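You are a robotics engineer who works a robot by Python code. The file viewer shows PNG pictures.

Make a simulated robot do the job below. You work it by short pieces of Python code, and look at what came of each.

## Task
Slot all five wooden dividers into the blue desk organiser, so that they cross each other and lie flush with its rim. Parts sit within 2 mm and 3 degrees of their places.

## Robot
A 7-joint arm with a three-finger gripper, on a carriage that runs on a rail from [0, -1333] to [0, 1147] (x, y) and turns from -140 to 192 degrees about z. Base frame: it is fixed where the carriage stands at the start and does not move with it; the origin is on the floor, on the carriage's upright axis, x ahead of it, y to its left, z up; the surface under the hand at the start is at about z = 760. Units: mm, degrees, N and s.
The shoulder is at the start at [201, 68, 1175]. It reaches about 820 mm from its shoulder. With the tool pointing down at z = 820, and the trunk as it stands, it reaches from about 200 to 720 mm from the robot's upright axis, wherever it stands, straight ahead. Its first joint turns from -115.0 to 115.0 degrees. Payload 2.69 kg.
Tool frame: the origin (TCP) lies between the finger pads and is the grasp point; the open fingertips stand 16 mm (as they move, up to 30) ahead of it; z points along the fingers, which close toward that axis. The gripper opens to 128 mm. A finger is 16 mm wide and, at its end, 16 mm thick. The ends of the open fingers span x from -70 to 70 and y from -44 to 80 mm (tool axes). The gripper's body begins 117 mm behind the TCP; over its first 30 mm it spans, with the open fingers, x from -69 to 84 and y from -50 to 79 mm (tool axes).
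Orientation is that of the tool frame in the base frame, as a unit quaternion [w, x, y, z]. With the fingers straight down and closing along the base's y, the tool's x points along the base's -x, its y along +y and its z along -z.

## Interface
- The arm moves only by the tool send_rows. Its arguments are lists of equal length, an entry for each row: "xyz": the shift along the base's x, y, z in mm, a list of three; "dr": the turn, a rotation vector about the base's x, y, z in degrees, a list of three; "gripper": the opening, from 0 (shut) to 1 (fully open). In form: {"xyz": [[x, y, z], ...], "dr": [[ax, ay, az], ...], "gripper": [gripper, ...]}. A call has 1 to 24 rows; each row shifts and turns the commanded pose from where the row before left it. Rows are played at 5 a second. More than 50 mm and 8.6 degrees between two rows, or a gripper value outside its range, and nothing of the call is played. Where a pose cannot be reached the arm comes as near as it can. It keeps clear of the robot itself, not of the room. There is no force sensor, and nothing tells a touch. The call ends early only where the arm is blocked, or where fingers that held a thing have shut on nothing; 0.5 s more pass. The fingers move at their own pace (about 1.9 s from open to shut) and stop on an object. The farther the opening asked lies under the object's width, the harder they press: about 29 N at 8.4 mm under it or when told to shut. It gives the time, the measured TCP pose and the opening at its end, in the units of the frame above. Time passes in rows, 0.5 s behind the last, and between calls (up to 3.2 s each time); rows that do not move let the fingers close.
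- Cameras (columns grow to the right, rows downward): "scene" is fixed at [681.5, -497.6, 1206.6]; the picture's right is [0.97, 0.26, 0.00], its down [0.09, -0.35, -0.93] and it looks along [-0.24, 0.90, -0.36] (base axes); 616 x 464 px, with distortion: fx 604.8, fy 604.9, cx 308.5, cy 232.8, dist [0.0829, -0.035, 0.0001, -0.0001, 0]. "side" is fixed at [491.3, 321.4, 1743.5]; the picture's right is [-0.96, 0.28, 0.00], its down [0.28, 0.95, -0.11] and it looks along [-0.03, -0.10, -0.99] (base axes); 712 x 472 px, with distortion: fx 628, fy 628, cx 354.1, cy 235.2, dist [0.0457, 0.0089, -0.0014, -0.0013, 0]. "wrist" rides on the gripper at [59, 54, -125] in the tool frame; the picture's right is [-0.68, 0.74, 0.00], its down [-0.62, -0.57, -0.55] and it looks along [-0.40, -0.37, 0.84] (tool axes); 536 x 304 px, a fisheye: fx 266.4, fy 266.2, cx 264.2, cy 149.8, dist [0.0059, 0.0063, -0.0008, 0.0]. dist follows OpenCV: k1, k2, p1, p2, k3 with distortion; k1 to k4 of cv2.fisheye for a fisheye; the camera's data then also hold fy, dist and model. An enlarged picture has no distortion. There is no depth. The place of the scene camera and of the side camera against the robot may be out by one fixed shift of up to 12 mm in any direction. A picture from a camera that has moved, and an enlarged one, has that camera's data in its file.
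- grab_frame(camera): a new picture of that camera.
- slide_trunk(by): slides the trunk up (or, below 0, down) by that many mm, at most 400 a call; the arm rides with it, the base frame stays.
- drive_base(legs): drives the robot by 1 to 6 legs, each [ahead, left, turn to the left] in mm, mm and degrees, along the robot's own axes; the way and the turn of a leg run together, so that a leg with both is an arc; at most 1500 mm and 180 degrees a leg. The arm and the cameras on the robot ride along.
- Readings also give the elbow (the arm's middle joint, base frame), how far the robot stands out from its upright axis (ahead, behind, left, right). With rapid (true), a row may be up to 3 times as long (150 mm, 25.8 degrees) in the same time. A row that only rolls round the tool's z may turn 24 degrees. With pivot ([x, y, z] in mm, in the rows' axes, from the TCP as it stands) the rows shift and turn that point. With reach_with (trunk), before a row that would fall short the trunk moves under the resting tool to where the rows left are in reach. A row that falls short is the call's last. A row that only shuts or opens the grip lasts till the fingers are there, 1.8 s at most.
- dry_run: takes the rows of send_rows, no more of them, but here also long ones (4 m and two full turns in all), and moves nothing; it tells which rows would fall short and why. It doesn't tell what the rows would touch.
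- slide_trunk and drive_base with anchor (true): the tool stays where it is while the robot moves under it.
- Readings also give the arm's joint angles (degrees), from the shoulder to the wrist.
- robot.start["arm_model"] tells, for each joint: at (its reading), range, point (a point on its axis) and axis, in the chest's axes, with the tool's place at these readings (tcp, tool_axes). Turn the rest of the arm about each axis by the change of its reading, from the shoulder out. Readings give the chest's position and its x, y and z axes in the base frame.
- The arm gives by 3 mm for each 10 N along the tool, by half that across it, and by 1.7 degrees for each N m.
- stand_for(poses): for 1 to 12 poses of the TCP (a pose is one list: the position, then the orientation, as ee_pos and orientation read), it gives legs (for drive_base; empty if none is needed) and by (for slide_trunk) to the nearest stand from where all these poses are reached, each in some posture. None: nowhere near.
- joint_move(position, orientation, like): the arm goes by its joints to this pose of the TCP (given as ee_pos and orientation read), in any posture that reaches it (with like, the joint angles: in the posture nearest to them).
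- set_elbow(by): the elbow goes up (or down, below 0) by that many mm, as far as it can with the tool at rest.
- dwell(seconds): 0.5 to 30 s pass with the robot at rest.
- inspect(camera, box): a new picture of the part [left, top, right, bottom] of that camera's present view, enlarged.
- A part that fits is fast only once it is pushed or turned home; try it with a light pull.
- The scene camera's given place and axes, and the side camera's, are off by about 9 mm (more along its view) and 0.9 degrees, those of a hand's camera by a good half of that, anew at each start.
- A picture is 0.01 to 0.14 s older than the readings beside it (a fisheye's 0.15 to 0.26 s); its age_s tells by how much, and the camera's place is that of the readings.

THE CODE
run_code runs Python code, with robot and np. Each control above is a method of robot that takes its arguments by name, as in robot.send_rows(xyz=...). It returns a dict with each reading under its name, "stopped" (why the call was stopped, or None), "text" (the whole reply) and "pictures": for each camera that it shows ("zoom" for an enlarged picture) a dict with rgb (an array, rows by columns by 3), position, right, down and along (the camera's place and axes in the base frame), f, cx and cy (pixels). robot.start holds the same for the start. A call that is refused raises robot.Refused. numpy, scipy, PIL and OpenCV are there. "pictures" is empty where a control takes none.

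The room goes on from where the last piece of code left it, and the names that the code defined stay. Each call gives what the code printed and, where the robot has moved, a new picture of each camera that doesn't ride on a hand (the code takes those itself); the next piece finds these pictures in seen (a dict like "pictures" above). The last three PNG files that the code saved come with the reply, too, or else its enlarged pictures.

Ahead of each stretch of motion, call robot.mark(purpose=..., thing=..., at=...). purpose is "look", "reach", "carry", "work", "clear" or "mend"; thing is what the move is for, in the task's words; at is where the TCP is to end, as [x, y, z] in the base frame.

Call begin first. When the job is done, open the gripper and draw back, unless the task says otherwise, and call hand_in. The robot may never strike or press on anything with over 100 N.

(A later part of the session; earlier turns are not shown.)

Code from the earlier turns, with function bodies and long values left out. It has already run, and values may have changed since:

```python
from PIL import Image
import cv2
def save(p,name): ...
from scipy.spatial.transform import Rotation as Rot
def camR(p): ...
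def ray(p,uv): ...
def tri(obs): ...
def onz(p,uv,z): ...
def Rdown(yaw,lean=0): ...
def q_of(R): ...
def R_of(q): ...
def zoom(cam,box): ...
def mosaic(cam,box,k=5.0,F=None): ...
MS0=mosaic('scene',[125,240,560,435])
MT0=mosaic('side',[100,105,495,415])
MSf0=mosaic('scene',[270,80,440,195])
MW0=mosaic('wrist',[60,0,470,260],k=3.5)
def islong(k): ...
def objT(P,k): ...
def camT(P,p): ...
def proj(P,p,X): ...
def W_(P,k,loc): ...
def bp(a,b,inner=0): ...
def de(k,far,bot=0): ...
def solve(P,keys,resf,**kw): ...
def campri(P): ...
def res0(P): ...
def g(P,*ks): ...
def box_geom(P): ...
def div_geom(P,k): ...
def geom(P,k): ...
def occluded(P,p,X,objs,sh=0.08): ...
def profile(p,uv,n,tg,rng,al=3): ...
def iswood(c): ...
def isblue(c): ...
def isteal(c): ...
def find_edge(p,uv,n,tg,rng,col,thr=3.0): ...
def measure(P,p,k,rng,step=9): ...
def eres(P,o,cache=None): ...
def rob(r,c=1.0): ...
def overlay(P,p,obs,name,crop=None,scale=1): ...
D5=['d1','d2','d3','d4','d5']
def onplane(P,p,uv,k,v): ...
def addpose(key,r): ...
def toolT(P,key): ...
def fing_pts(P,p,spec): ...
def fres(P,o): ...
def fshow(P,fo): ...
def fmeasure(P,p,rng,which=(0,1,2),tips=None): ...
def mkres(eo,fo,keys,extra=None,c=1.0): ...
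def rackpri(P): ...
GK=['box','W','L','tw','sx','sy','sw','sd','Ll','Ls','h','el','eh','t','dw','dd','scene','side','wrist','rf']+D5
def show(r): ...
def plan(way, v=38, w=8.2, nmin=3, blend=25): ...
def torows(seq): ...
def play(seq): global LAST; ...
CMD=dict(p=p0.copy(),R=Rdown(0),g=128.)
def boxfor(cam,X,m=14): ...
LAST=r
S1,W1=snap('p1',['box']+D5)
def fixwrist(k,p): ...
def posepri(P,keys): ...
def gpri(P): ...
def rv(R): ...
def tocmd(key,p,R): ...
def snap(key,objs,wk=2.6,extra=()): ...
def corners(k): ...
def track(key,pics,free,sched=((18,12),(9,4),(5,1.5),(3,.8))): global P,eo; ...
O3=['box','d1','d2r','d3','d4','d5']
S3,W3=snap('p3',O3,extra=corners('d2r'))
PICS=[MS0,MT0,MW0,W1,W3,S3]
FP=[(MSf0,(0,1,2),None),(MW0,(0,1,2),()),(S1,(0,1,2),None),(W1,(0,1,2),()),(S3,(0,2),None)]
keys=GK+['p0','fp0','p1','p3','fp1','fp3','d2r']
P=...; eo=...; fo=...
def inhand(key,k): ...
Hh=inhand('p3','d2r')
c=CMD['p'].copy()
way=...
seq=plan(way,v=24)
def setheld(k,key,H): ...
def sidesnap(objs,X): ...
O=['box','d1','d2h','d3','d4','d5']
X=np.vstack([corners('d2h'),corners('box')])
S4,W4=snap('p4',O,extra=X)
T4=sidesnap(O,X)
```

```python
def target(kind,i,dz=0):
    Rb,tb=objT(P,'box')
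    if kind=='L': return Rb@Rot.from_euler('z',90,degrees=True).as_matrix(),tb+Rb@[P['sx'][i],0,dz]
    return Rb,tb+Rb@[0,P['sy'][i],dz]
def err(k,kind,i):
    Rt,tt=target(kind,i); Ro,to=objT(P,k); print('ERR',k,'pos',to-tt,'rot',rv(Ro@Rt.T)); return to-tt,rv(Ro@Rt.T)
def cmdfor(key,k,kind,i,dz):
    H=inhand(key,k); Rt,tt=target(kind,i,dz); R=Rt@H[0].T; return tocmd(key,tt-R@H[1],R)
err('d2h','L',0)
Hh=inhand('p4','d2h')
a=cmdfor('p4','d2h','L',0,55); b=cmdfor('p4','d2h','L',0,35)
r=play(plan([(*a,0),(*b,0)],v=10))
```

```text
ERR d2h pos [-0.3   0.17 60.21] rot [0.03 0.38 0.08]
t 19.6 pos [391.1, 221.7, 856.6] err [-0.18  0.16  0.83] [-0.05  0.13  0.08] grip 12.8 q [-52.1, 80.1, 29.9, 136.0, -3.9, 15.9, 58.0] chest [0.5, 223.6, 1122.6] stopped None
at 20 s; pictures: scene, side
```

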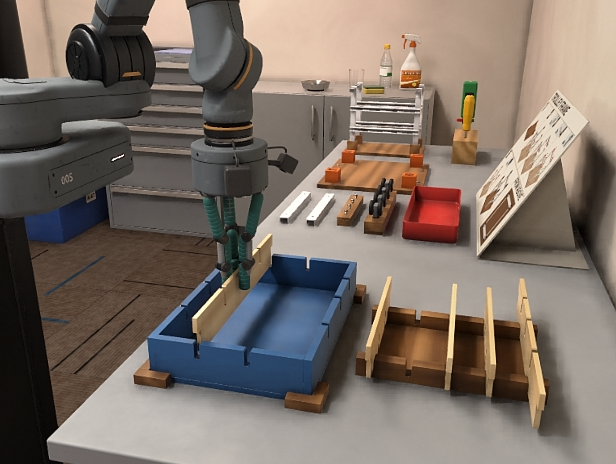

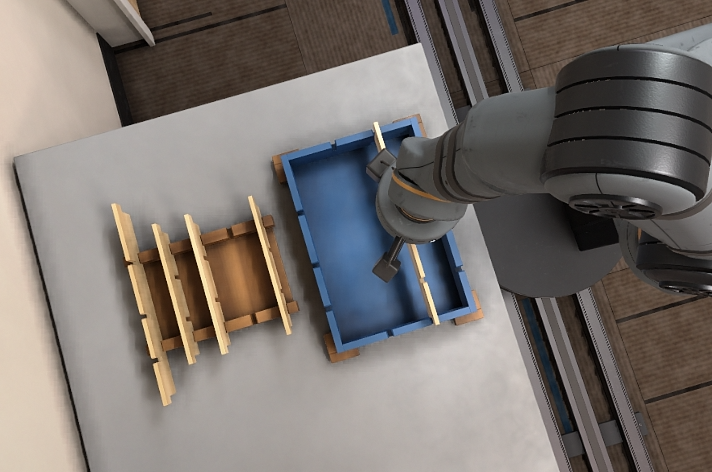

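```python
def check(key,k,H,O,kind,i,pic=True):
    addpose(key,LAST); setheld(k,key,H)
    X=np.vstack([corners(k),corners('box')])
    S,W=snap(key,O,extra=X); T=sidesnap(O,X)
    track(key,[dict(W,objs=[o for o in O if o!=k])],[],sched=((14,8),(7,3),(4,1)))
    setheld(k,key,H)
    track(key,[S,W,T],[k],sched=((8,4),(4,1.5),(3,.8)))
    err(k,kind,i); overlay(P,S,eo,'a.png')
    return S,W,T
S5,W5,T5=check('p5','d2h',Hh,O,'L',0)
```

```text
wrist/box:441,0.16 wrist/d1:8,0.16
tool [391.59 222.06 858.89] minus cmd [0.31 0.52 3.12] [-0.04  0.23 -0.04] minus read [ 0.29  0.32  2.62 -0.05  0.15 -0.07] sd [0.09 0.08 0.05 0.03 0.05 0.01]
scene/box:537,0.15 scene/d1:24,0.11 scene/d2h:153,0.16 wrist/box:440,0.18 wrist/d1:9,0.48 wrist/d2h:86,0.35 side/box:578,0.10 side/d1:65,0.03 side/d2h:130,0.18
tool [391.45 222.09 858.84] minus cmd [0.17 0.55 3.07] [-0.03  0.16 -0.03] minus read [ 0.15  0.35  2.56 -0.04  0.07 -0.06] sd [0.05 0.08 0.04 0.03 0.03 0.01]
d2h [394.12 227.24 853.91  89.86  -0.02   0.05] sd [0.05 0.12 0.1  0.02 0.09 0.05] in hand [5.16 2.63 4.93] u [57.3  -0.05 -0.01] w [ -0.01   0.19 -57.3 ]
ERR d2h pos [-0.56  0.62 34.59] rot [-0.05 -0.02 -0.06]
at 20 s; pictures: a.png
```

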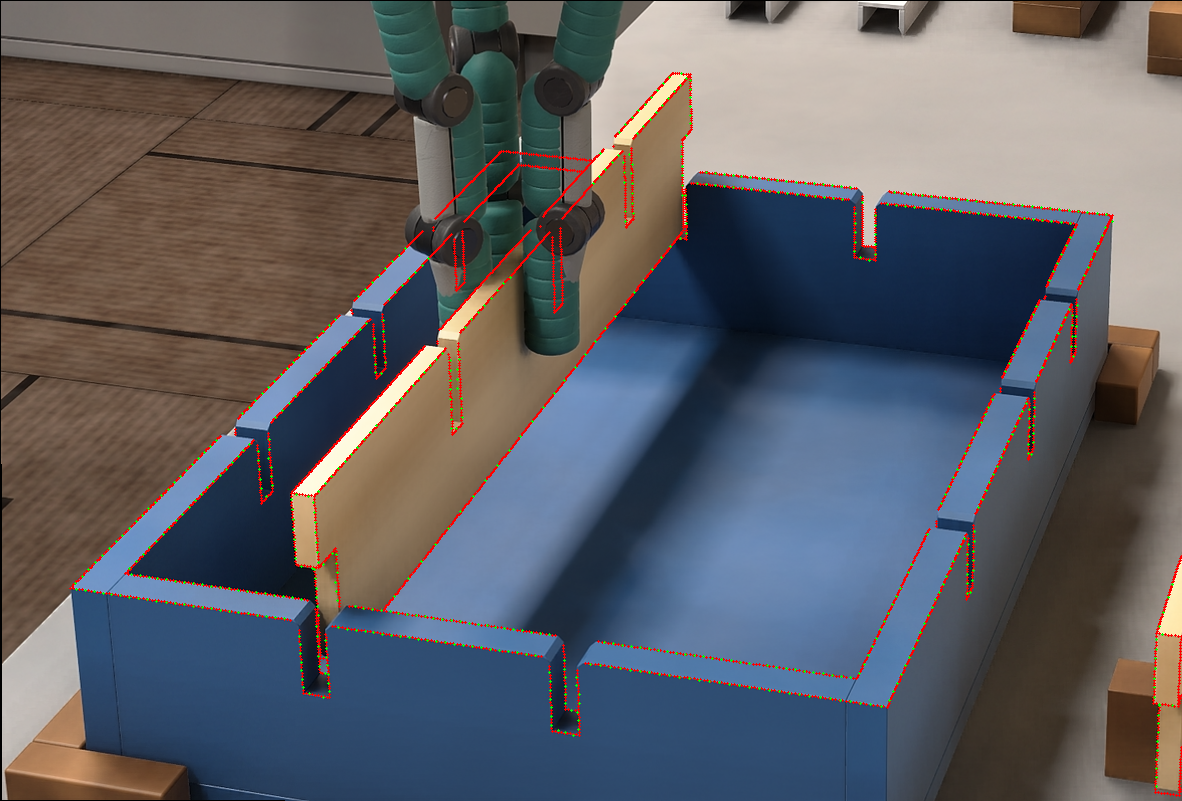

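```python
print([ (c,robot.grab_frame(camera=c)['pictures'][c]['age_s']) for c in('scene','side','wrist')])
track('p5',[S5,T5],['d2h'],sched=((4,1.5),(3,.8))); err('d2h','L',0); keep=P['d2h'].copy()
track('p5',[W5],['d2h'],sched=((12,6),(7,3),(4,1.5),(3,.8))); err('d2h','L',0); P['d2h']=keep
overlay(P,T5,[],'a.png')
```

```text
[('scene', 0.033), ('side', 0.056), ('wrist', 0.222)]
scene/box:537,0.15 scene/d1:24,0.11 scene/d2h:153,0.17 side/box:579,0.10 side/d1:65,0.03 side/d2h:128,0.17
tool [391.3  221.74 856.28] minus cmd [0.01 0.2  0.51] [0.01 0.09 0.03] minus read [0. 0. 0. 0. 0. 0.] sd [2.  2.  2.  0.5 0.5 1. ]
d2h [394.14 226.9  853.98  89.89  -0.05   0.07] sd [0.05 0.15 0.1  0.02 0.1  0.05] in hand [5.17 2.82 2.31] u [57.3  -0.02  0.05] w [  0.05   0.24 -57.3 ]
ERR d2h pos [-0.54  0.29 34.66] rot [-0.07 -0.05 -0.03]
wrist/box:439,0.16 wrist/d1:8,0.15 wrist/d2h:96,0.20
tool [391.59 222.06 858.89] minus cmd [0.31 0.52 3.12] [-0.04  0.23 -0.04] minus read [ 0.29  0.32  2.62 -0.05  0.14 -0.07] sd [0.09 0.09 0.05 0.03 0.05 0.01]
d2h [395.23 227.03 857.1   90.03   0.2    0.74] sd [0.26 0.3  0.74 0.22 0.17 0.67] in hand [4.98 3.62 1.79] u [57.3  -0.23  0.67] w [  0.67   0.34 -57.3 ]
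ERR d2h pos [ 0.56  0.41 37.78] rot [-0.74  0.2   0.11]
at 20 s; pictures: a.png
```

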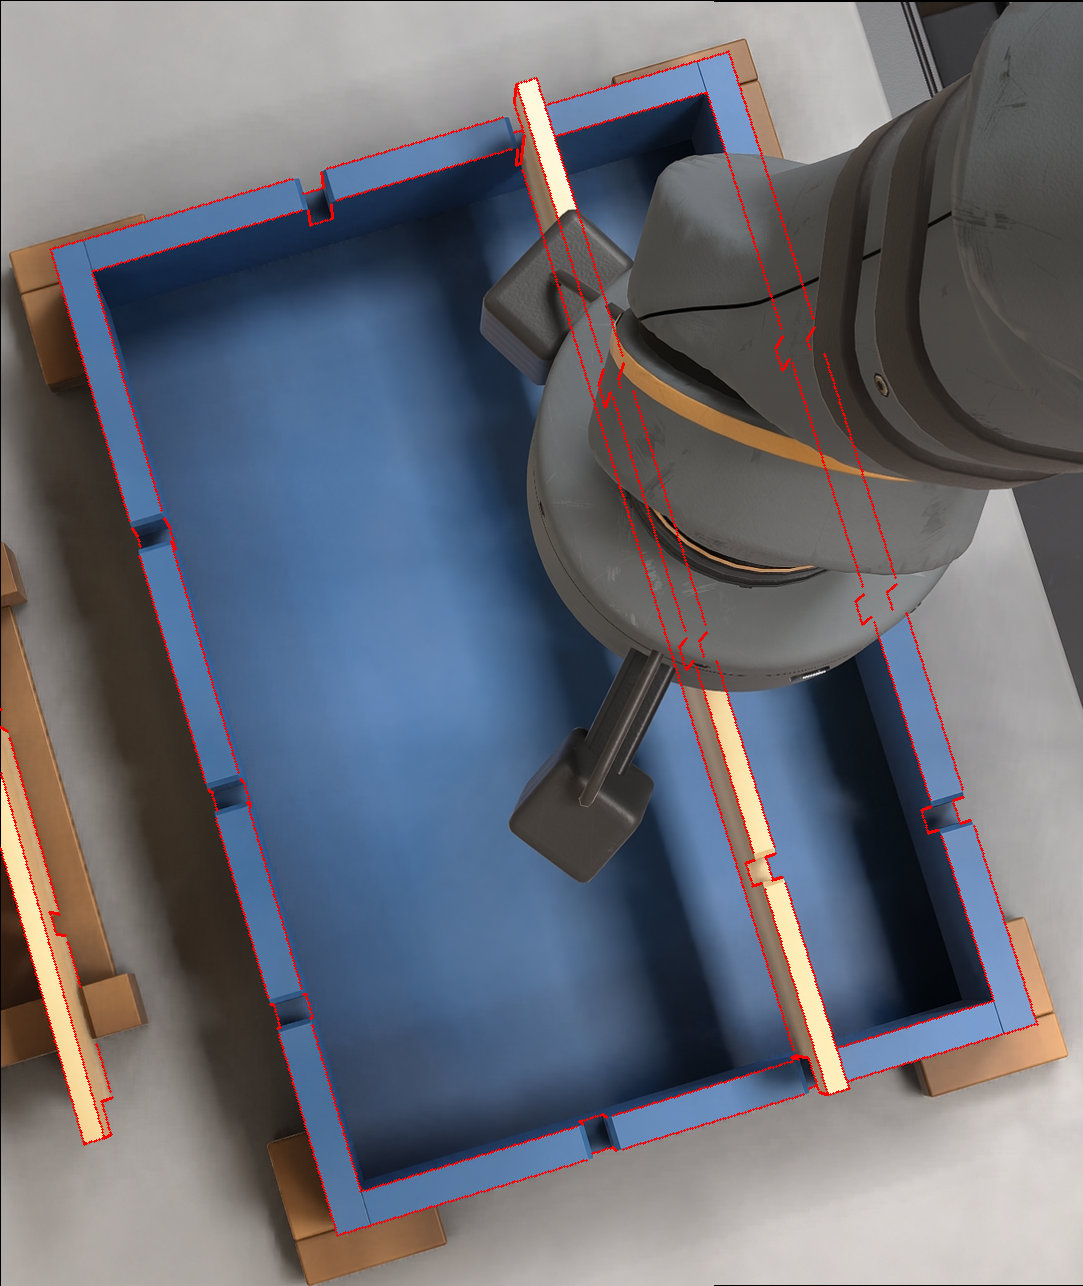

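```python
c=CMD['p'].copy(); Rc=CMD['R']
r=play([(c+[.5,-.3,-1],Rc,0),(c+[.5,-.3,-4],Rc,0),(c+[.5,-.3,-8],Rc,0),(c+[.5,-.3,-11],Rc,0),(c+[.5,-.3,-11.5],Rc,0)])
def checkf(k,dz,O,kind,i,name='a.png'):
    global P,eo
    P[k]=P[k].copy(); P[k][:3]+=dz
    X=np.vstack([corners(k),corners('box')])
    S=mosaic('scene',boxfor('scene',X)); S['objs']=list(O); T=sidesnap(O,X); P0=dict(P)
    for rng,c in ((12,6),(7,3),(4,1.5),(3,.8)):
        eo=[o for o in (measure(P,p,k,rng) for p in (S,T)) if o]
        P,SD,s=solve(P,[k],lambda Q:np.concatenate([rob(eres(Q,o),c)/1.5 for o in eo]+[(Q[k]-P0[k])/4]),max_nfev=15)
    eo+=[measure(P,p,'box',3) for p in (S,T)]
    print(' '.join('%s/%s:%d,%.2f'%(o['p']['cam'],o['k'],len(o['m']),np.median(np.abs(eres(P,o)))) for o in eo),SD[k])
    e=err(k,kind,i); overlay(P,S,eo,name); return e,S,T
e,S,T=checkf('d2h',CMD['p']-c,O,'L',0)
```

```text
t 20.8 pos [393.6, 223.3, 844.4] err [1.82 2.06 0.13] [-0.05  0.13  0.08] grip 12.8 q [-52.5, 80.4, 32.5, 135.7, -3.4, 13.4, 58.8] chest [0.4, 223.7, 1122.6] stopped None
scene/d2h:138,0.17 side/d2h:123,0.16 scene/box:543,0.14 side/box:587,0.10 [0.05 0.17 0.11 0.02 0.11 0.05]
ERR d2h pos [ 0.34  0.63 23.43] rot [-0.06 -0.   -0.05]
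at 21 s; pictures: scene, side, a.png
```

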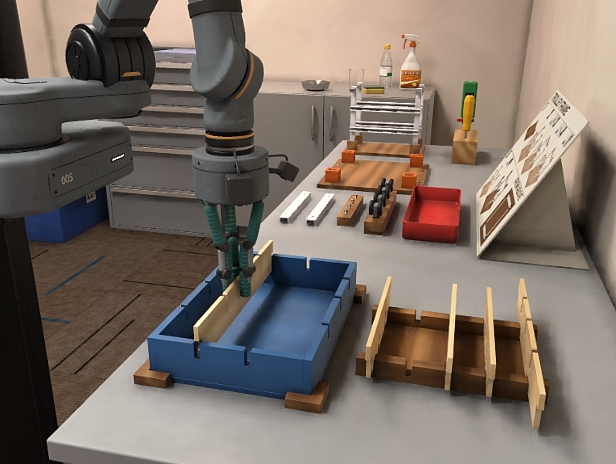

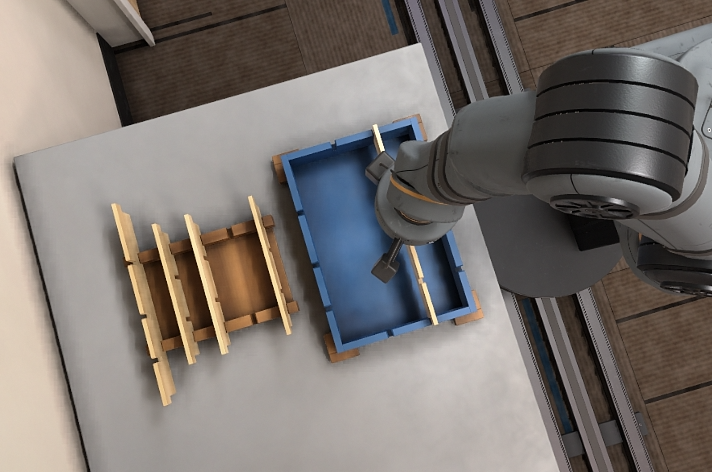

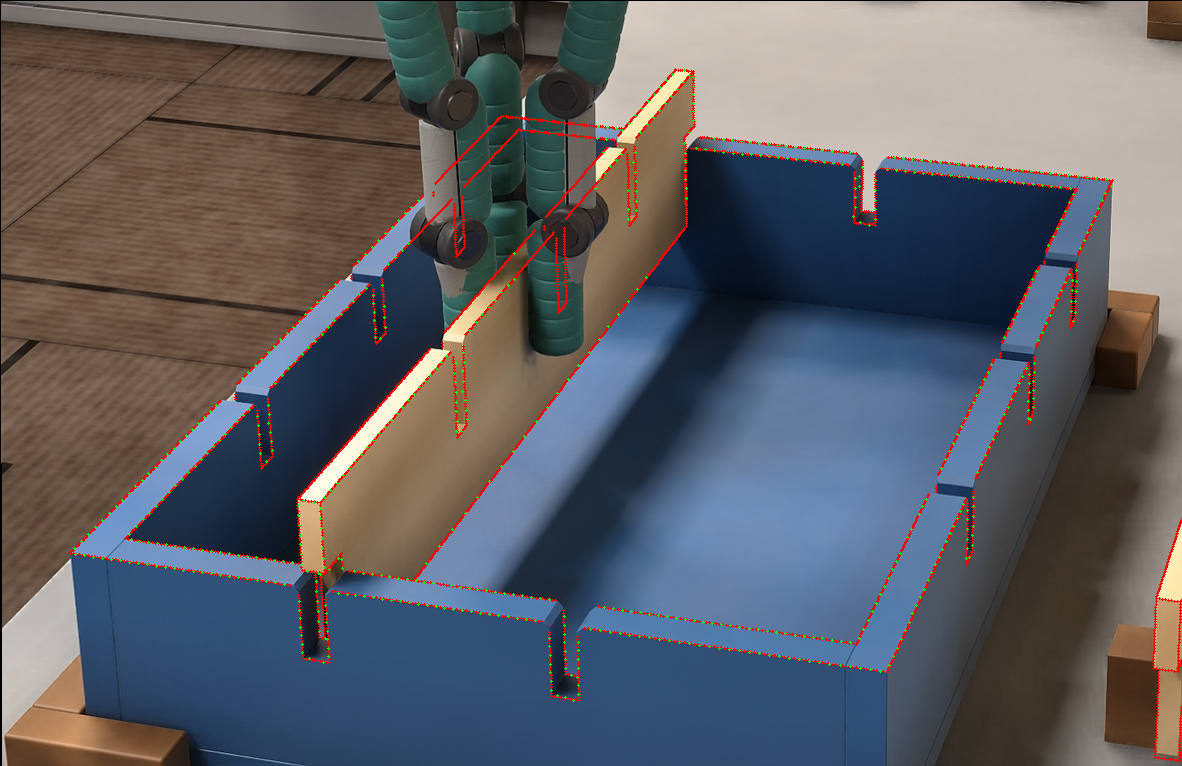

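```python
c=CMD['p'].copy()
robot.mark(purpose='work',thing='first long wooden divider',at=[float(x) for x in c+[-.3,-.5,-25.2]])
r=play([(c+[-.3,-.5,-z],Rc,0) for z in (3,9,16,22,25,25.2)])
e,S,T=checkf('d2h',[-.3,-.5,-23.4],O,'L',0)
```

```text
t 22.2 pos [391.2, 220.5, 820.9] err [-0.28 -0.24  1.83] [-0.05  0.13  0.08] grip 12.8 q [-53.1, 81.3, 37.8, 135.0, -1.5, 8.0, 59.4] chest [0.2, 223.7, 1122.7] stopped None
scene/d2h:103,0.15 side/d2h:103,0.15 scene/box:553,0.17 side/box:592,0.13 [0.06 0.23 0.14 0.03 0.33 0.06]
ERR d2h pos [-0.1  -0.3  -0.09] rot [ 0.01  0.31 -0.06]
at 22 s; pictures: scene, side, a.png
```

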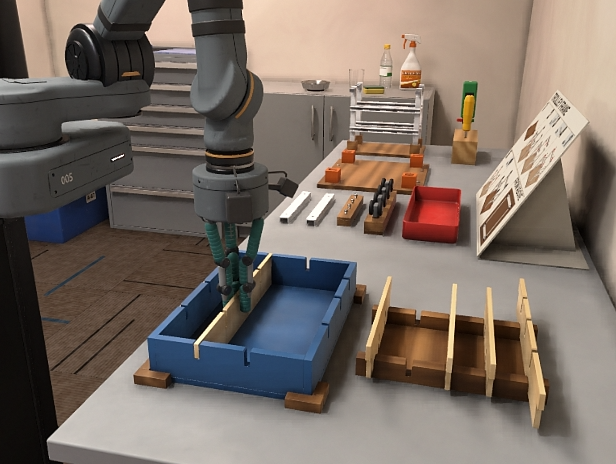

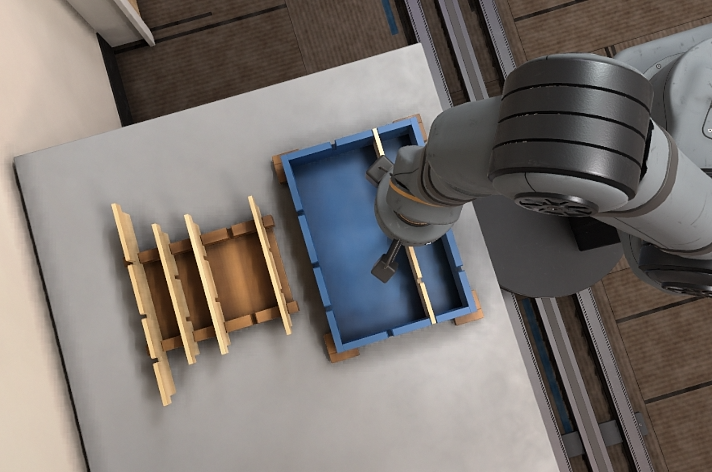

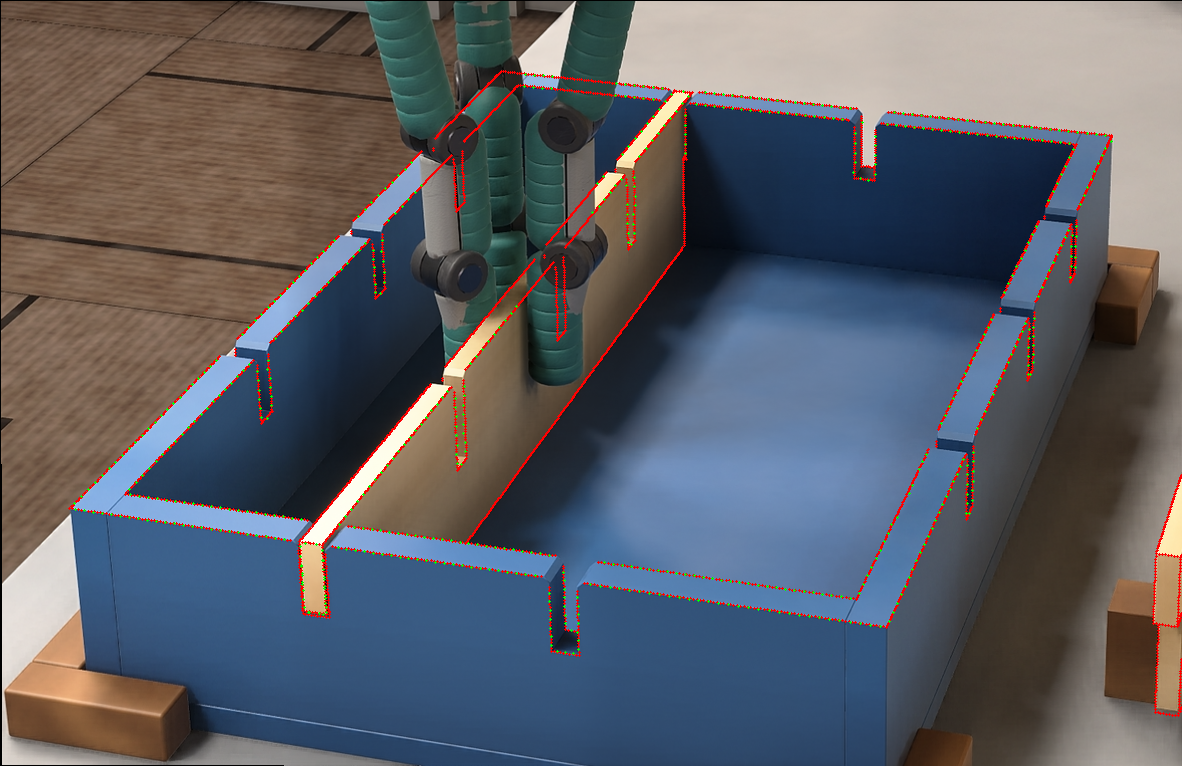

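```python
z=zoom('scene',[372,335,475,412]); z['cam']='scene'; z['position']=np.array(z['position'],float)
im=(255*(np.asarray(z['rgb'])/255.)**.55).astype(np.uint8)
im=cv2.resize(im,None,fx=2.4,fy=2.4,interpolation=cv2.INTER_CUBIC); Image.fromarray(im).save('a.png'); zr=z
z=zoom('side',[190,270,309,349]); z['cam']='side'; z['position']=np.array(z['position'],float); zr2=z
im=(255*(np.asarray(z['rgb'])/255.)**.7).astype(np.uint8)
Image.fromarray(cv2.resize(im,None,fx=2,fy=2,interpolation=cv2.INTER_CUBIC)).save('b.png')
for zz in (761.3,769.3,791.3): print(zz,proj(P,zr,np.array([[646.74-4,226.2-76,zz],[646.74+4,226.2-76,zz]])).ravel()*2.4)
```

```text
761.3 [469.33 667.94 560.97 681.43]
769.3 [474.99 590.29 566.97 603.64]
791.3 [490.74 373.8  583.7  386.77]
at 22 s; pictures: a.png, b.png
```

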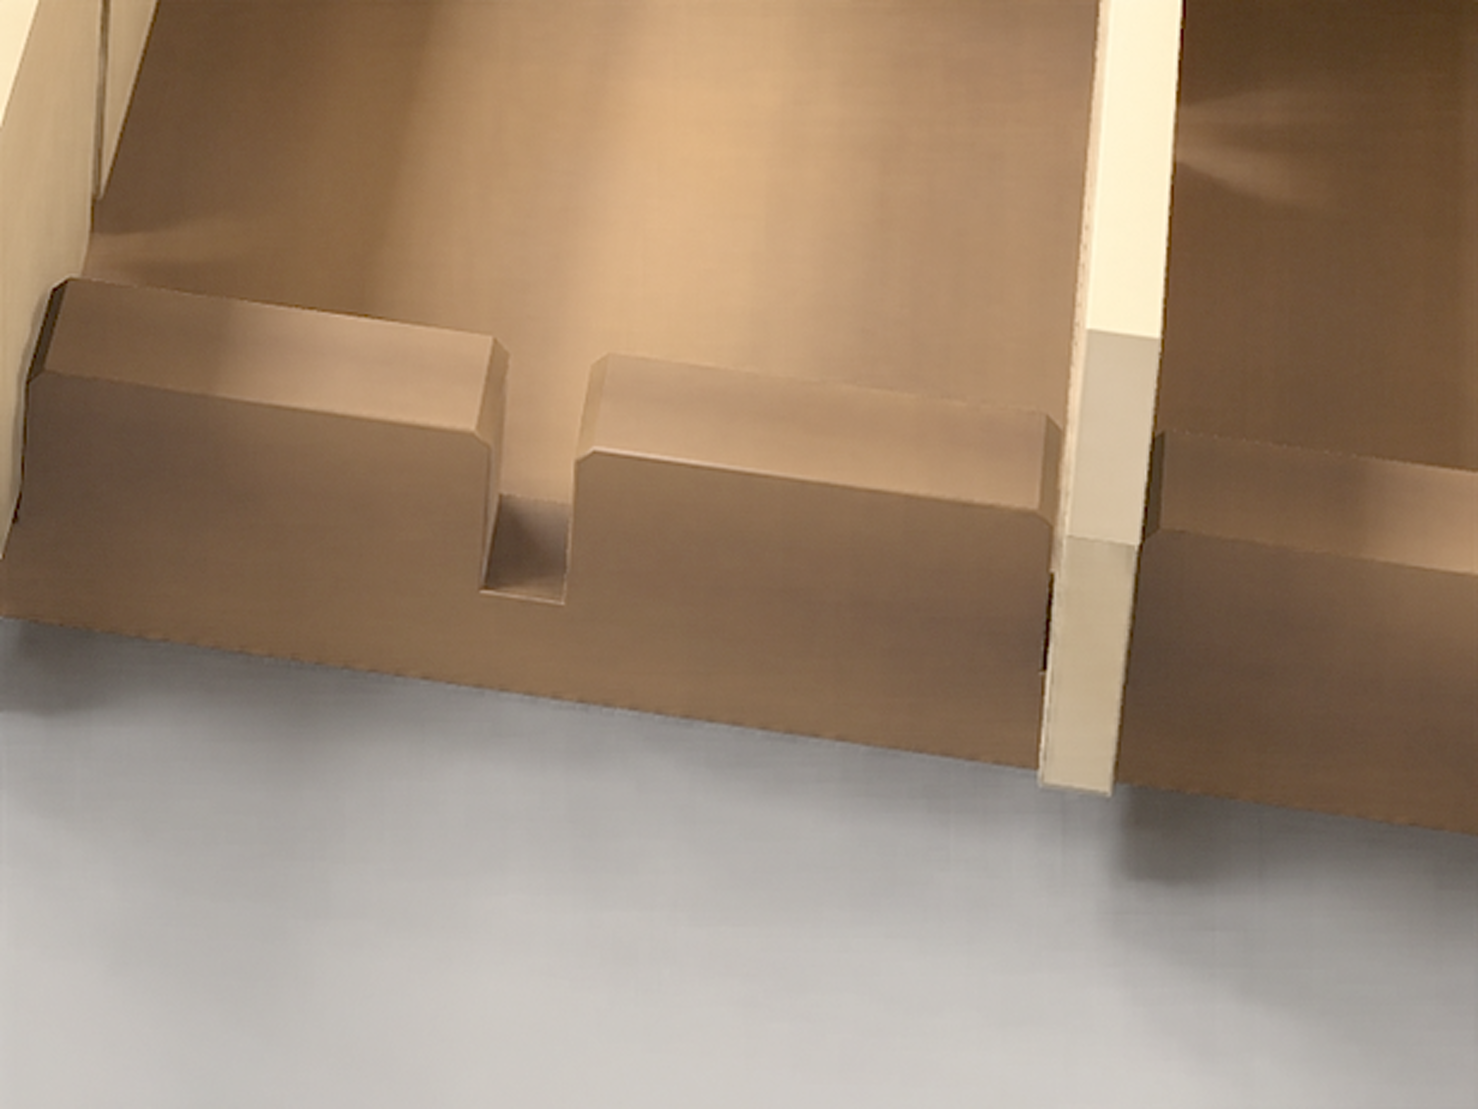

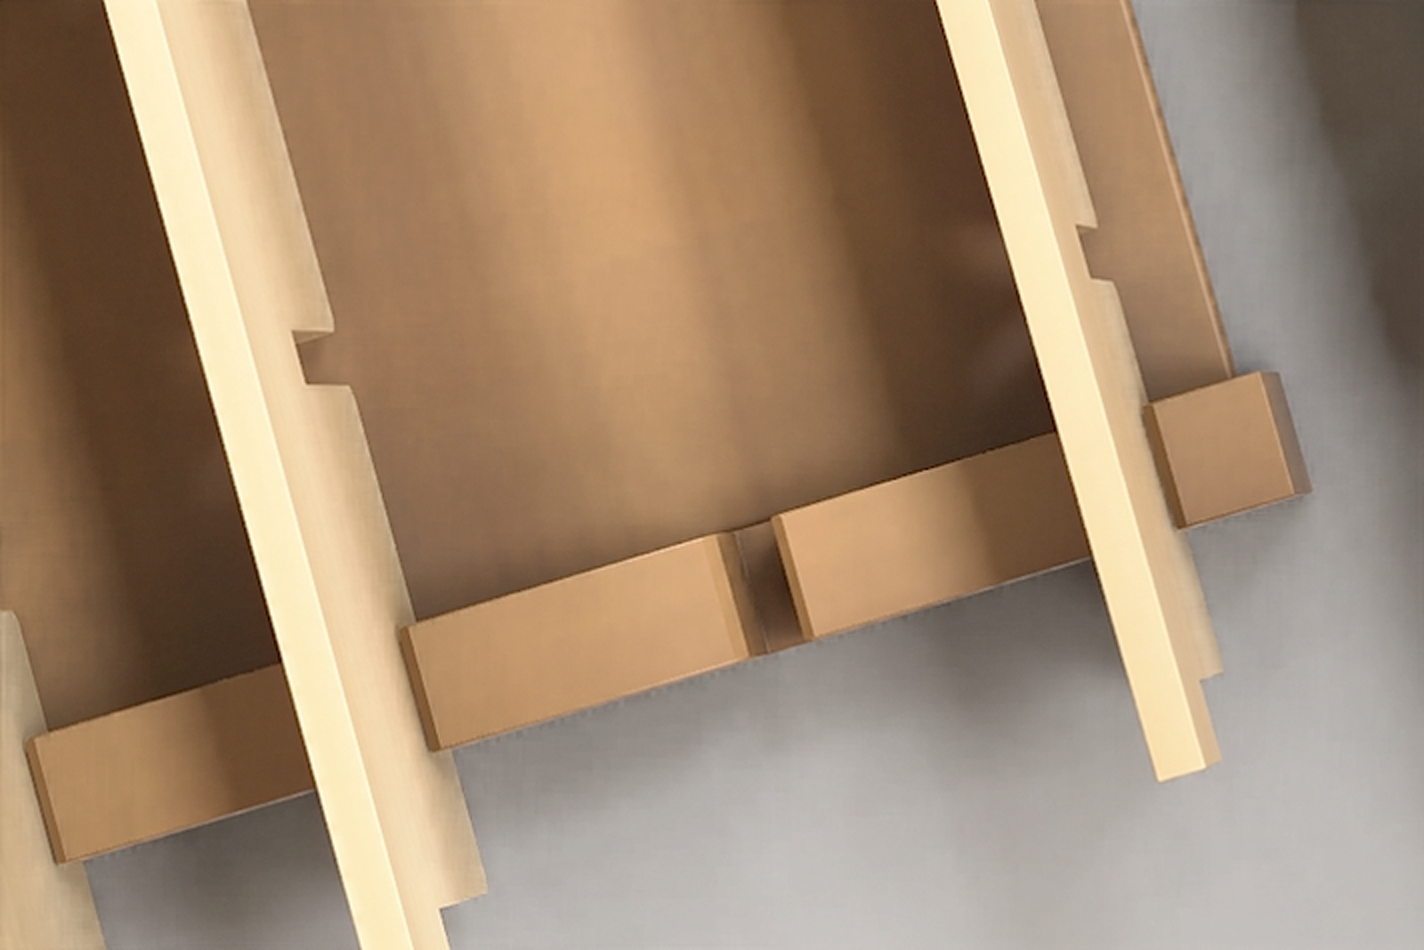

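```python
c=CMD['p'].copy(); Rc=CMD['R']
R5=Rdown(-90.08,9); g5=np.array([780.3,221.5,833.6])
seq0=[(c+[0,0,1.2],Rc,0.)][:0]+[(c,Rc,26)]
old=CMD['g']; CMD['g']=26
seq=plan([(c+[0,0,45],Rc,36),(c+[25,0,66],Rc,40),([700,221.5,888],Rdown(-90.08,8),40),(g5+[-12,0,46],R5,40),(g5+[-3,0,30],R5,40)],v=38)
CMD['g']=old
seq=seq0+seq+[seq[-1]]
print(len(seq)); t=robot.dry_run(**torows(seq+[(g5,R5,40)]))['text']; print(t)
if 'every row' in t:
    robot.mark(purpose='clear',thing='first long wooden divider',at=[float(x) for x in seq[3][0]])
    play(seq[:3])
    robot.mark(purpose='reach',thing='second long wooden divider',at=[float(x) for x in g5])
    play(seq[3:])
```

```text
16
every row is in reach
t 23.9 pos [391.6, 222.7, 863.7] err [0.12 1.96 1.45] [-0.05  0.13  0.08] grip 35.4 q [-51.4, 79.3, 28.2, 136.5, -4.1, 17.3, 57.5] chest [0.4, 223.7, 1122.6] stopped None
t 26.8 pos [778.2, 221.2, 866.8] err [ 0.9 -0.3  3.2] [-0.03  0.24  0.24] grip 40.3 q [-8.0, 10.6, 73.6, 31.6, -21.5, 78.1, 65.1] chest [0.4, 223.7, 1122.6] stopped None
at 27 s; pictures: scene, side
```

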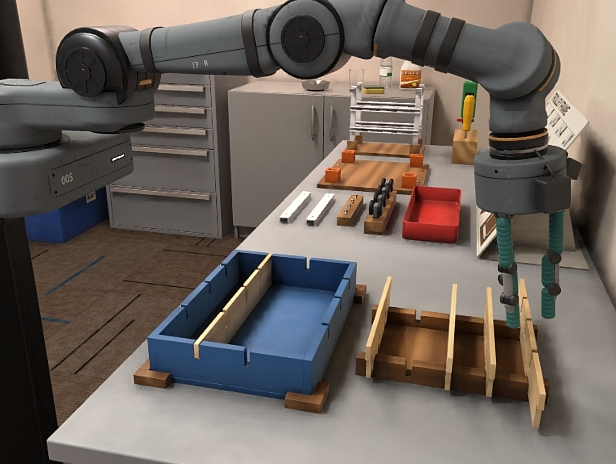

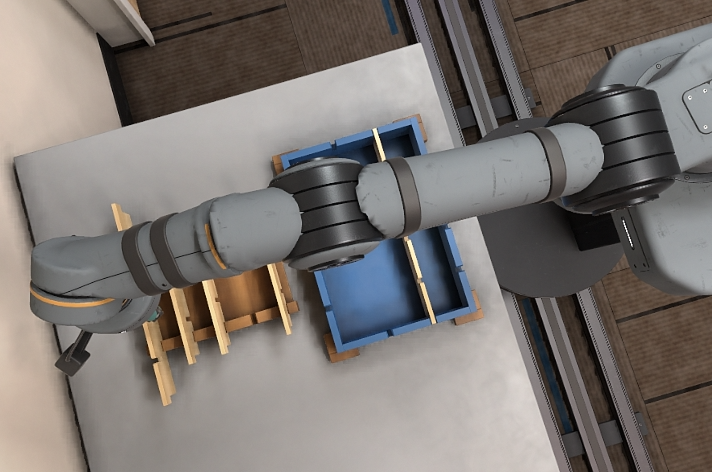

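```python
O=['box','d1','d2h','d3','d4','d5']
S6,W6=snap('p6',O)
track('p6',[W6],[])
fo=[fmeasure(P,S6,14,(0,1))]; P['fp6'][1]=30; fshow(P,fo)
overlay(P,W6,eo,'a.png'); overlay(P,S6,fo,'b.png')
```

```text
wrist/box:214,0.34 wrist/d1:78,0.38 wrist/d2h:47,0.23 wrist/d3:79,0.14 wrist/d4:86,0.20 wrist/d5:148,0.13
tool [775.71 220.07 867.16] minus cmd [-1.59 -1.43  3.56] [0.09 0.52 0.04] minus read [-2.06 -1.08  0.63  0.01  0.23 -0.1 ] sd [0.03 0.1  0.11 0.03 0.02 0.02]
scene p6 [(0, -1, 3.5), (0, 0, -2.7), (0, 1, -4.0), (1, -1, 2.6), (1, 0, -4.1), (1, 1, -2.8)]
at 27 s; pictures: a.png, b.png
```

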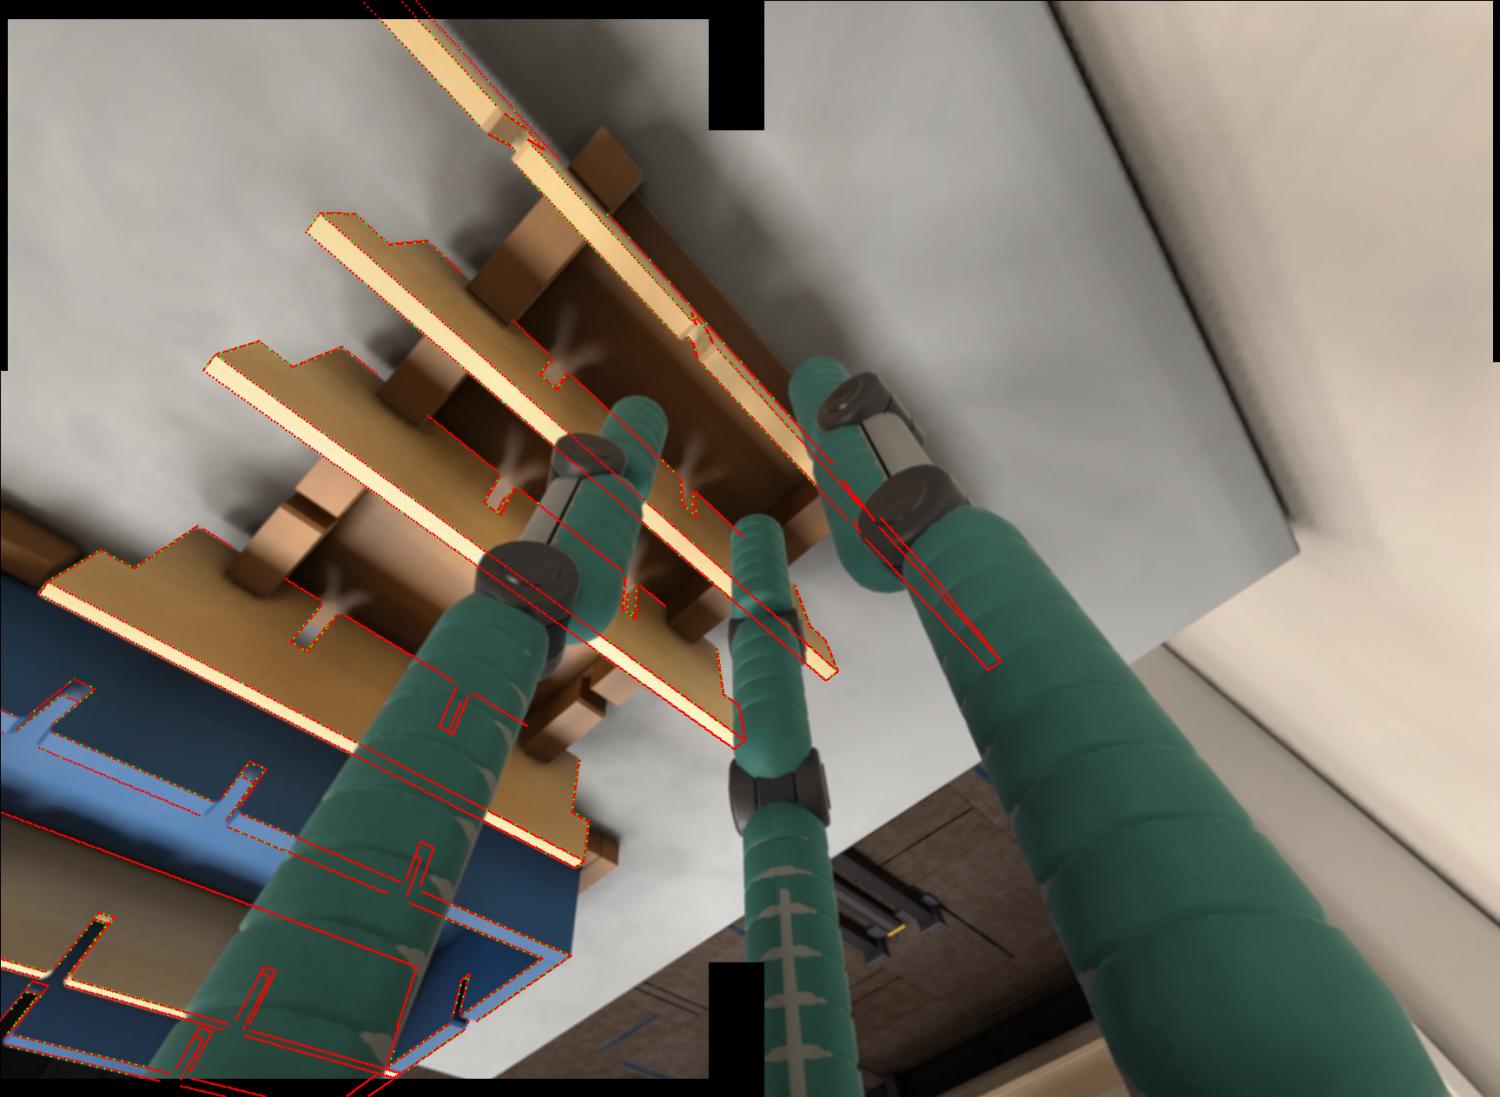

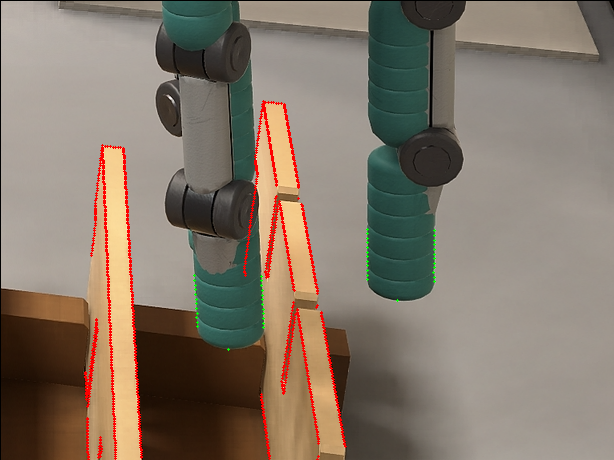

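```python
gc=g5+[.8,1,-2]
r=play(plan([(gc,R5,31)],v=16)+[(gc,R5,31)]*2)
S7,W7=snap('p7',O)
track('p7',[W7],[]); P['fp7'][1]=30
fo=[fmeasure(P,S7,10,(0,1))]; fshow(P,fo)
overlay(P,W7,eo,'a.png'); overlay(P,S7,fo,'b.png')
print(toolT(P,'p7')[1]-g5,rv(toolT(P,'p7')[0]@Rdown(-90).T))
```

```text
t 28.1 pos [781.4, 221.2, 832.5] err [ 0.3 -1.3  0.9] [-0.01  0.24  0.08] grip 32.3 q [-4.9, 6.6, 80.3, 24.8, -21.7, 78.1, 66.1] chest [0.5, 223.5, 1122.6] stopped None
wrist/box:119,0.39 wrist/d1:78,0.41 wrist/d2h:21,0.80 wrist/d3:94,0.18 wrist/d4:93,0.20 wrist/d5:146,0.15
tool [781.34 221.18 832.78] minus cmd [ 0.24 -1.32  1.18] [0.15 0.2  0.09] minus read [-0.14  0.4   0.42  0.05 -0.05 -0.  ] sd [0.03 0.07 0.1  0.03 0.03 0.02]
scene p7 [(0, -1, 1.8), (0, 0, -4.3), (0, 1, -1.9), (1, -1, -0.8), (1, 0, -4.5), (1, 1, 0.5)]
[ 1.04 -0.32 -0.82] [ 0.17 -8.8  -0.  ]
at 28 s; pictures: scene, side, a.png, b.png
```

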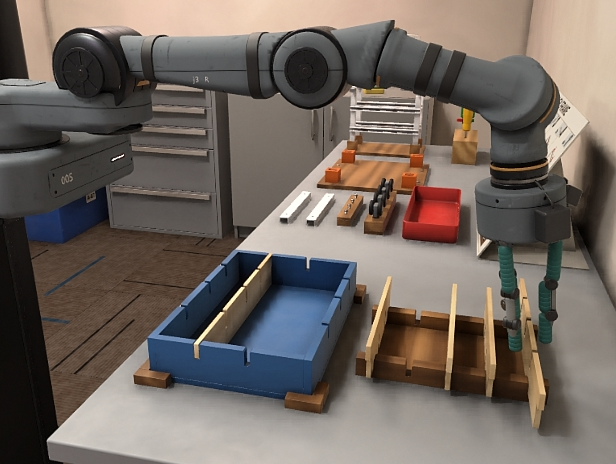

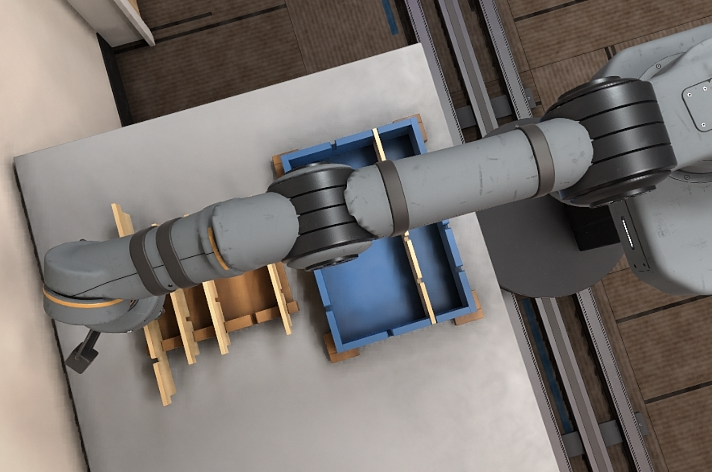

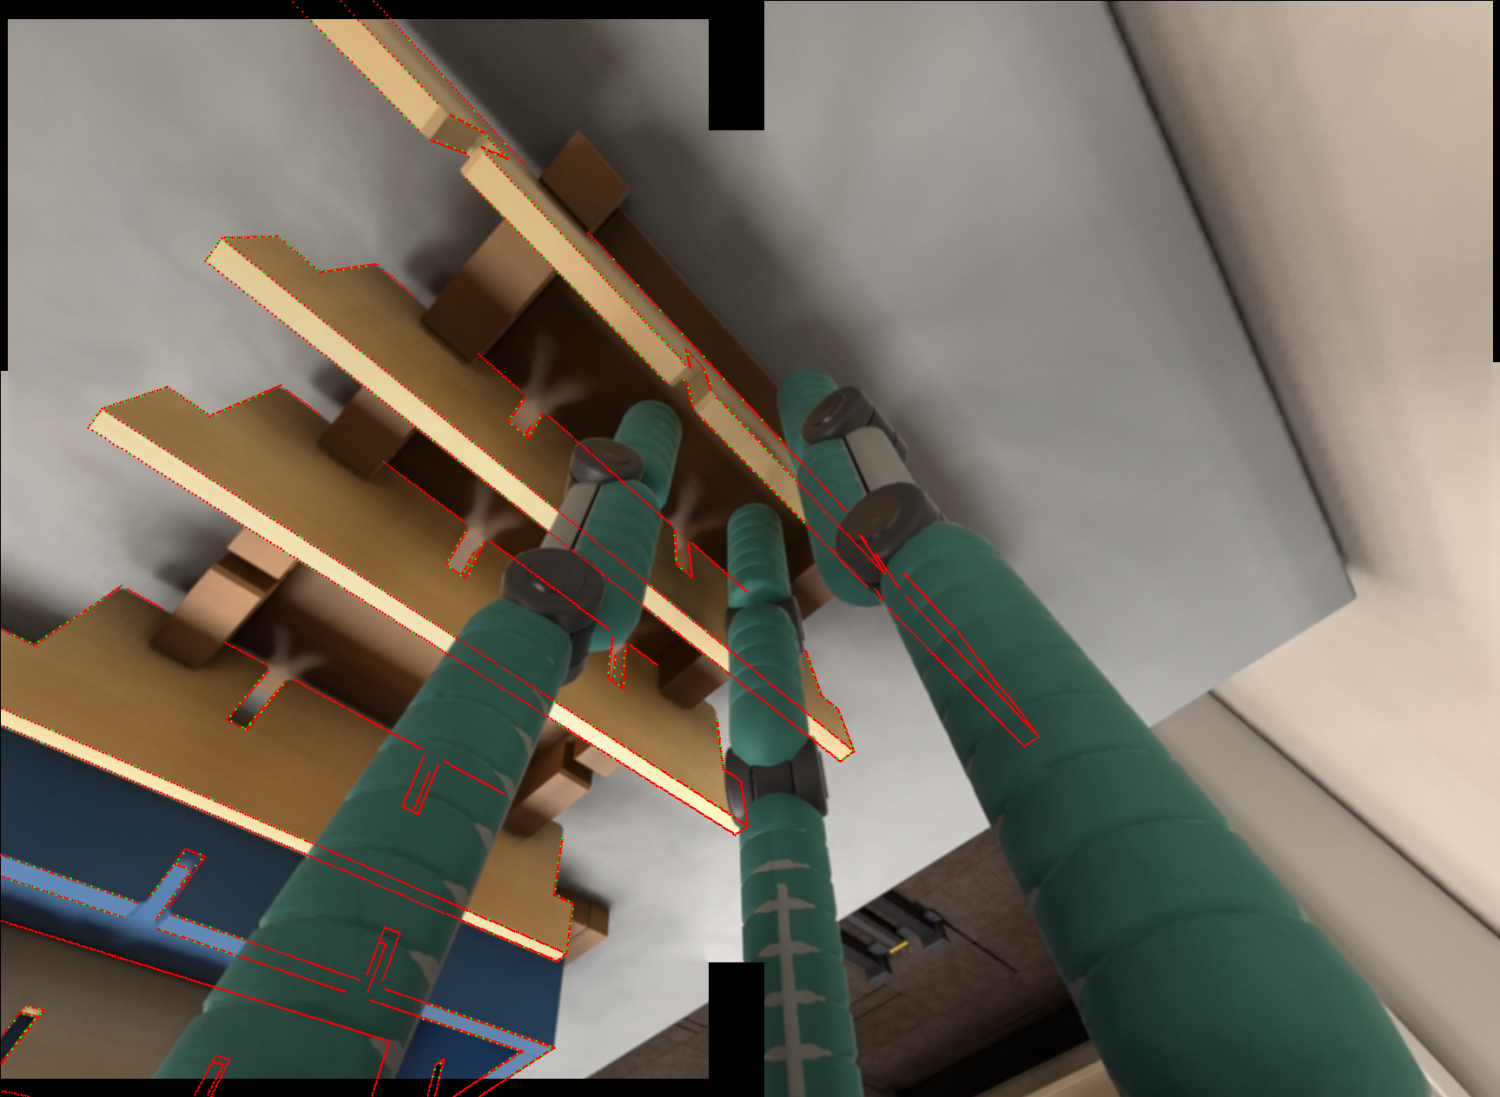

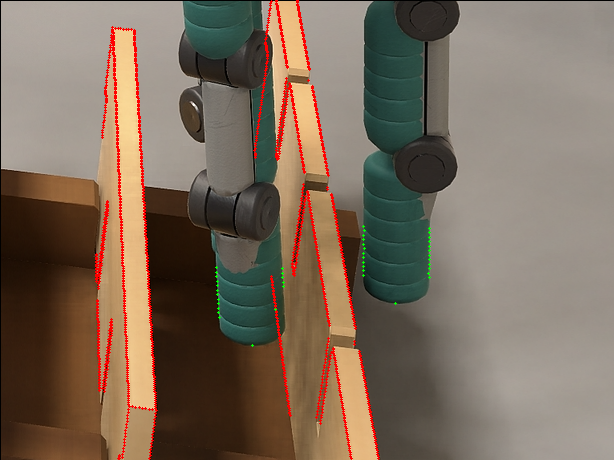

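```python
c=CMD['p']+[-.8,0,0]
r=play([(c,R5,22),(c,R5,10.5)])
def fitf(ks,O,X=None,sched=((14,6),(7,3),(4,1.5),(3,.8)),name='a.png'):
    global P,eo
    X=np.vstack([corners(k) for k in ks]) if X is None else X
    S=mosaic('scene',boxfor('scene',X,20)); S['objs']=list(O); T=sidesnap(O,X); P0=dict(P)
    for rng,cc in sched:
        eo=[o for o in (measure(P,p,k,rng) for p in (S,T) for k in ks) if o]
        P,SD,s=solve(P,ks,lambda Q:np.concatenate([rob(eres(Q,o),cc)/1.5 for o in eo]+[(Q[k]-P0[k])/4 for k in ks]),max_nfev=15)
    print(' '.join('%s/%s:%d,%.2f'%(o['p']['cam'],o['k'],len(o['m']),np.median(np.abs(eres(P,o)))) for o in eo))
    for k in ks: print(k,P[k],SD[k])
    overlay(P,S,eo,name); return S,T
P['d5h']=P['d5']+[-4,0,.3,0,-5.3,0]; P['d4c']=P['d4'].copy()
O=['box','d1','d2h','d3','d4c','d5h']
S,T=fitf(['d5h','d4c'],O,sched=((7,3),(4,1.5),(3,.8)))
```

```text
t 29.1 pos [780.9, 222.4, 832.5] err [ 0.6 -0.1  0.9] [0.06 0.32 0.25] grip 14.0 q [-5.7, 7.6, 79.7, 26.3, -21.3, 77.2, 66.1] chest [0.6, 223.6, 1122.6] stopped None
scene/d5h:150,0.12 scene/d4c:166,0.16 side/d5h:161,0.08 side/d4c:81,0.09
d5h [786.6  226.24 820.99  89.89  -5.7    0.1 ] [0.22 0.15 0.7  0.08 0.08 0.26]
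d4c [742.8  226.12 821.23 -90.08   0.13   0.02] [0.05 0.12 0.17 0.03 0.08 0.09]
at 29 s; pictures: scene, side, a.png
```

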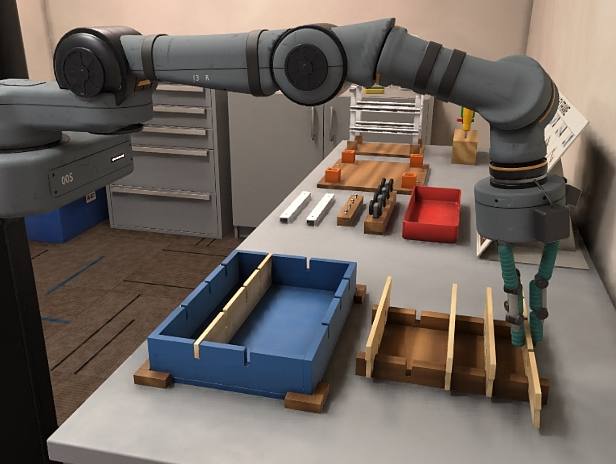

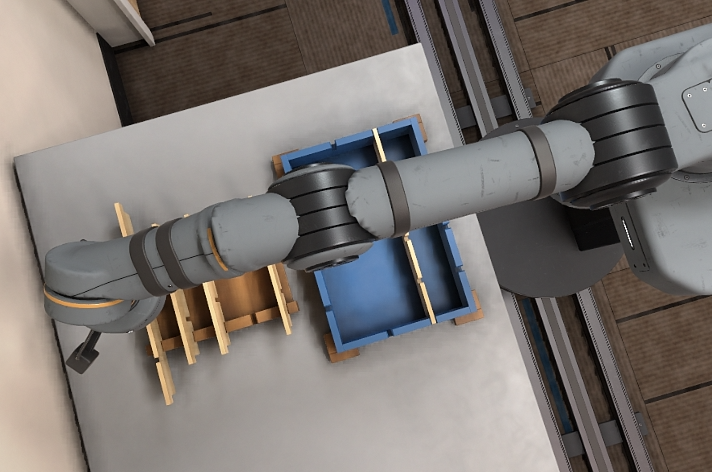

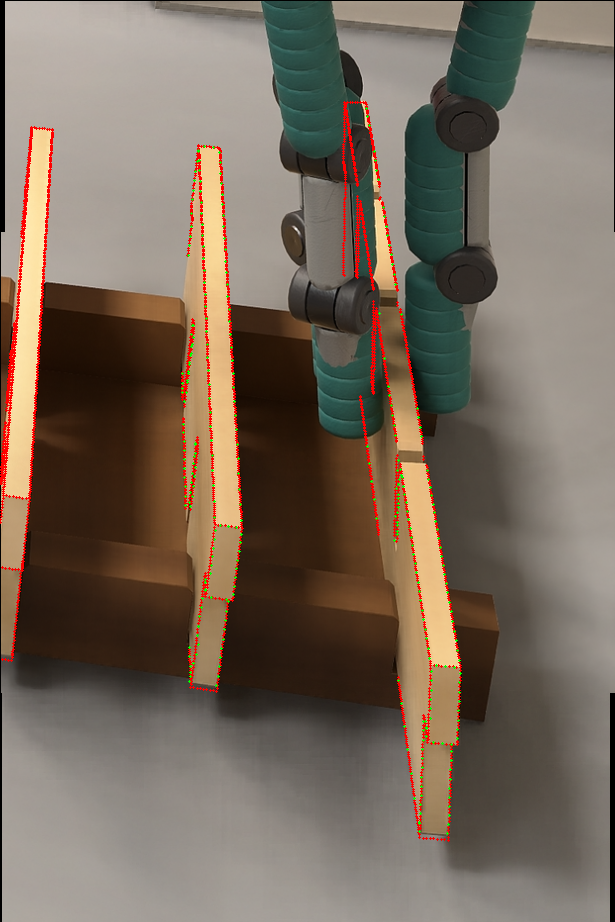

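```python
c=CMD['p'].copy()
robot.mark(purpose='carry',thing='second long wooden divider',at=[456.0,221.6,831.0])
r=play([(c+[-.5,0,1.5],R5,10.5),(c+[-1.3,0,3.5],R5,10.5),(c+[-2.1,0,5],R5,10.5)])
P['d5h']=P['d5h']+[-2.3,0,4.5,0,-2.5,0]
S,T=fitf(['d5h','d4c'],O)
```

```text
t 30.1 pos [780.0, 222.3, 833.9] err [ 1.8 -0.2 -2.7] [-0.03  0.24  0.24] grip 13.6 q [-7.8, 10.3, 77.7, 30.0, -20.4, 74.8, 66.3] chest [1.2, 223.6, 1121.8] stopped None
scene/d5h:156,0.14 scene/d4c:166,0.15 side/d5h:159,0.09 side/d4c:80,0.08
d5h [785.89 226.16 821.69  89.95  -6.41  -0.1 ] [0.22 0.16 0.71 0.08 0.08 0.26]
d4c [742.8  226.12 821.25 -90.08   0.13   0.03] [0.05 0.12 0.18 0.03 0.08 0.09]
at 30 s; pictures: scene, side, a.png
```

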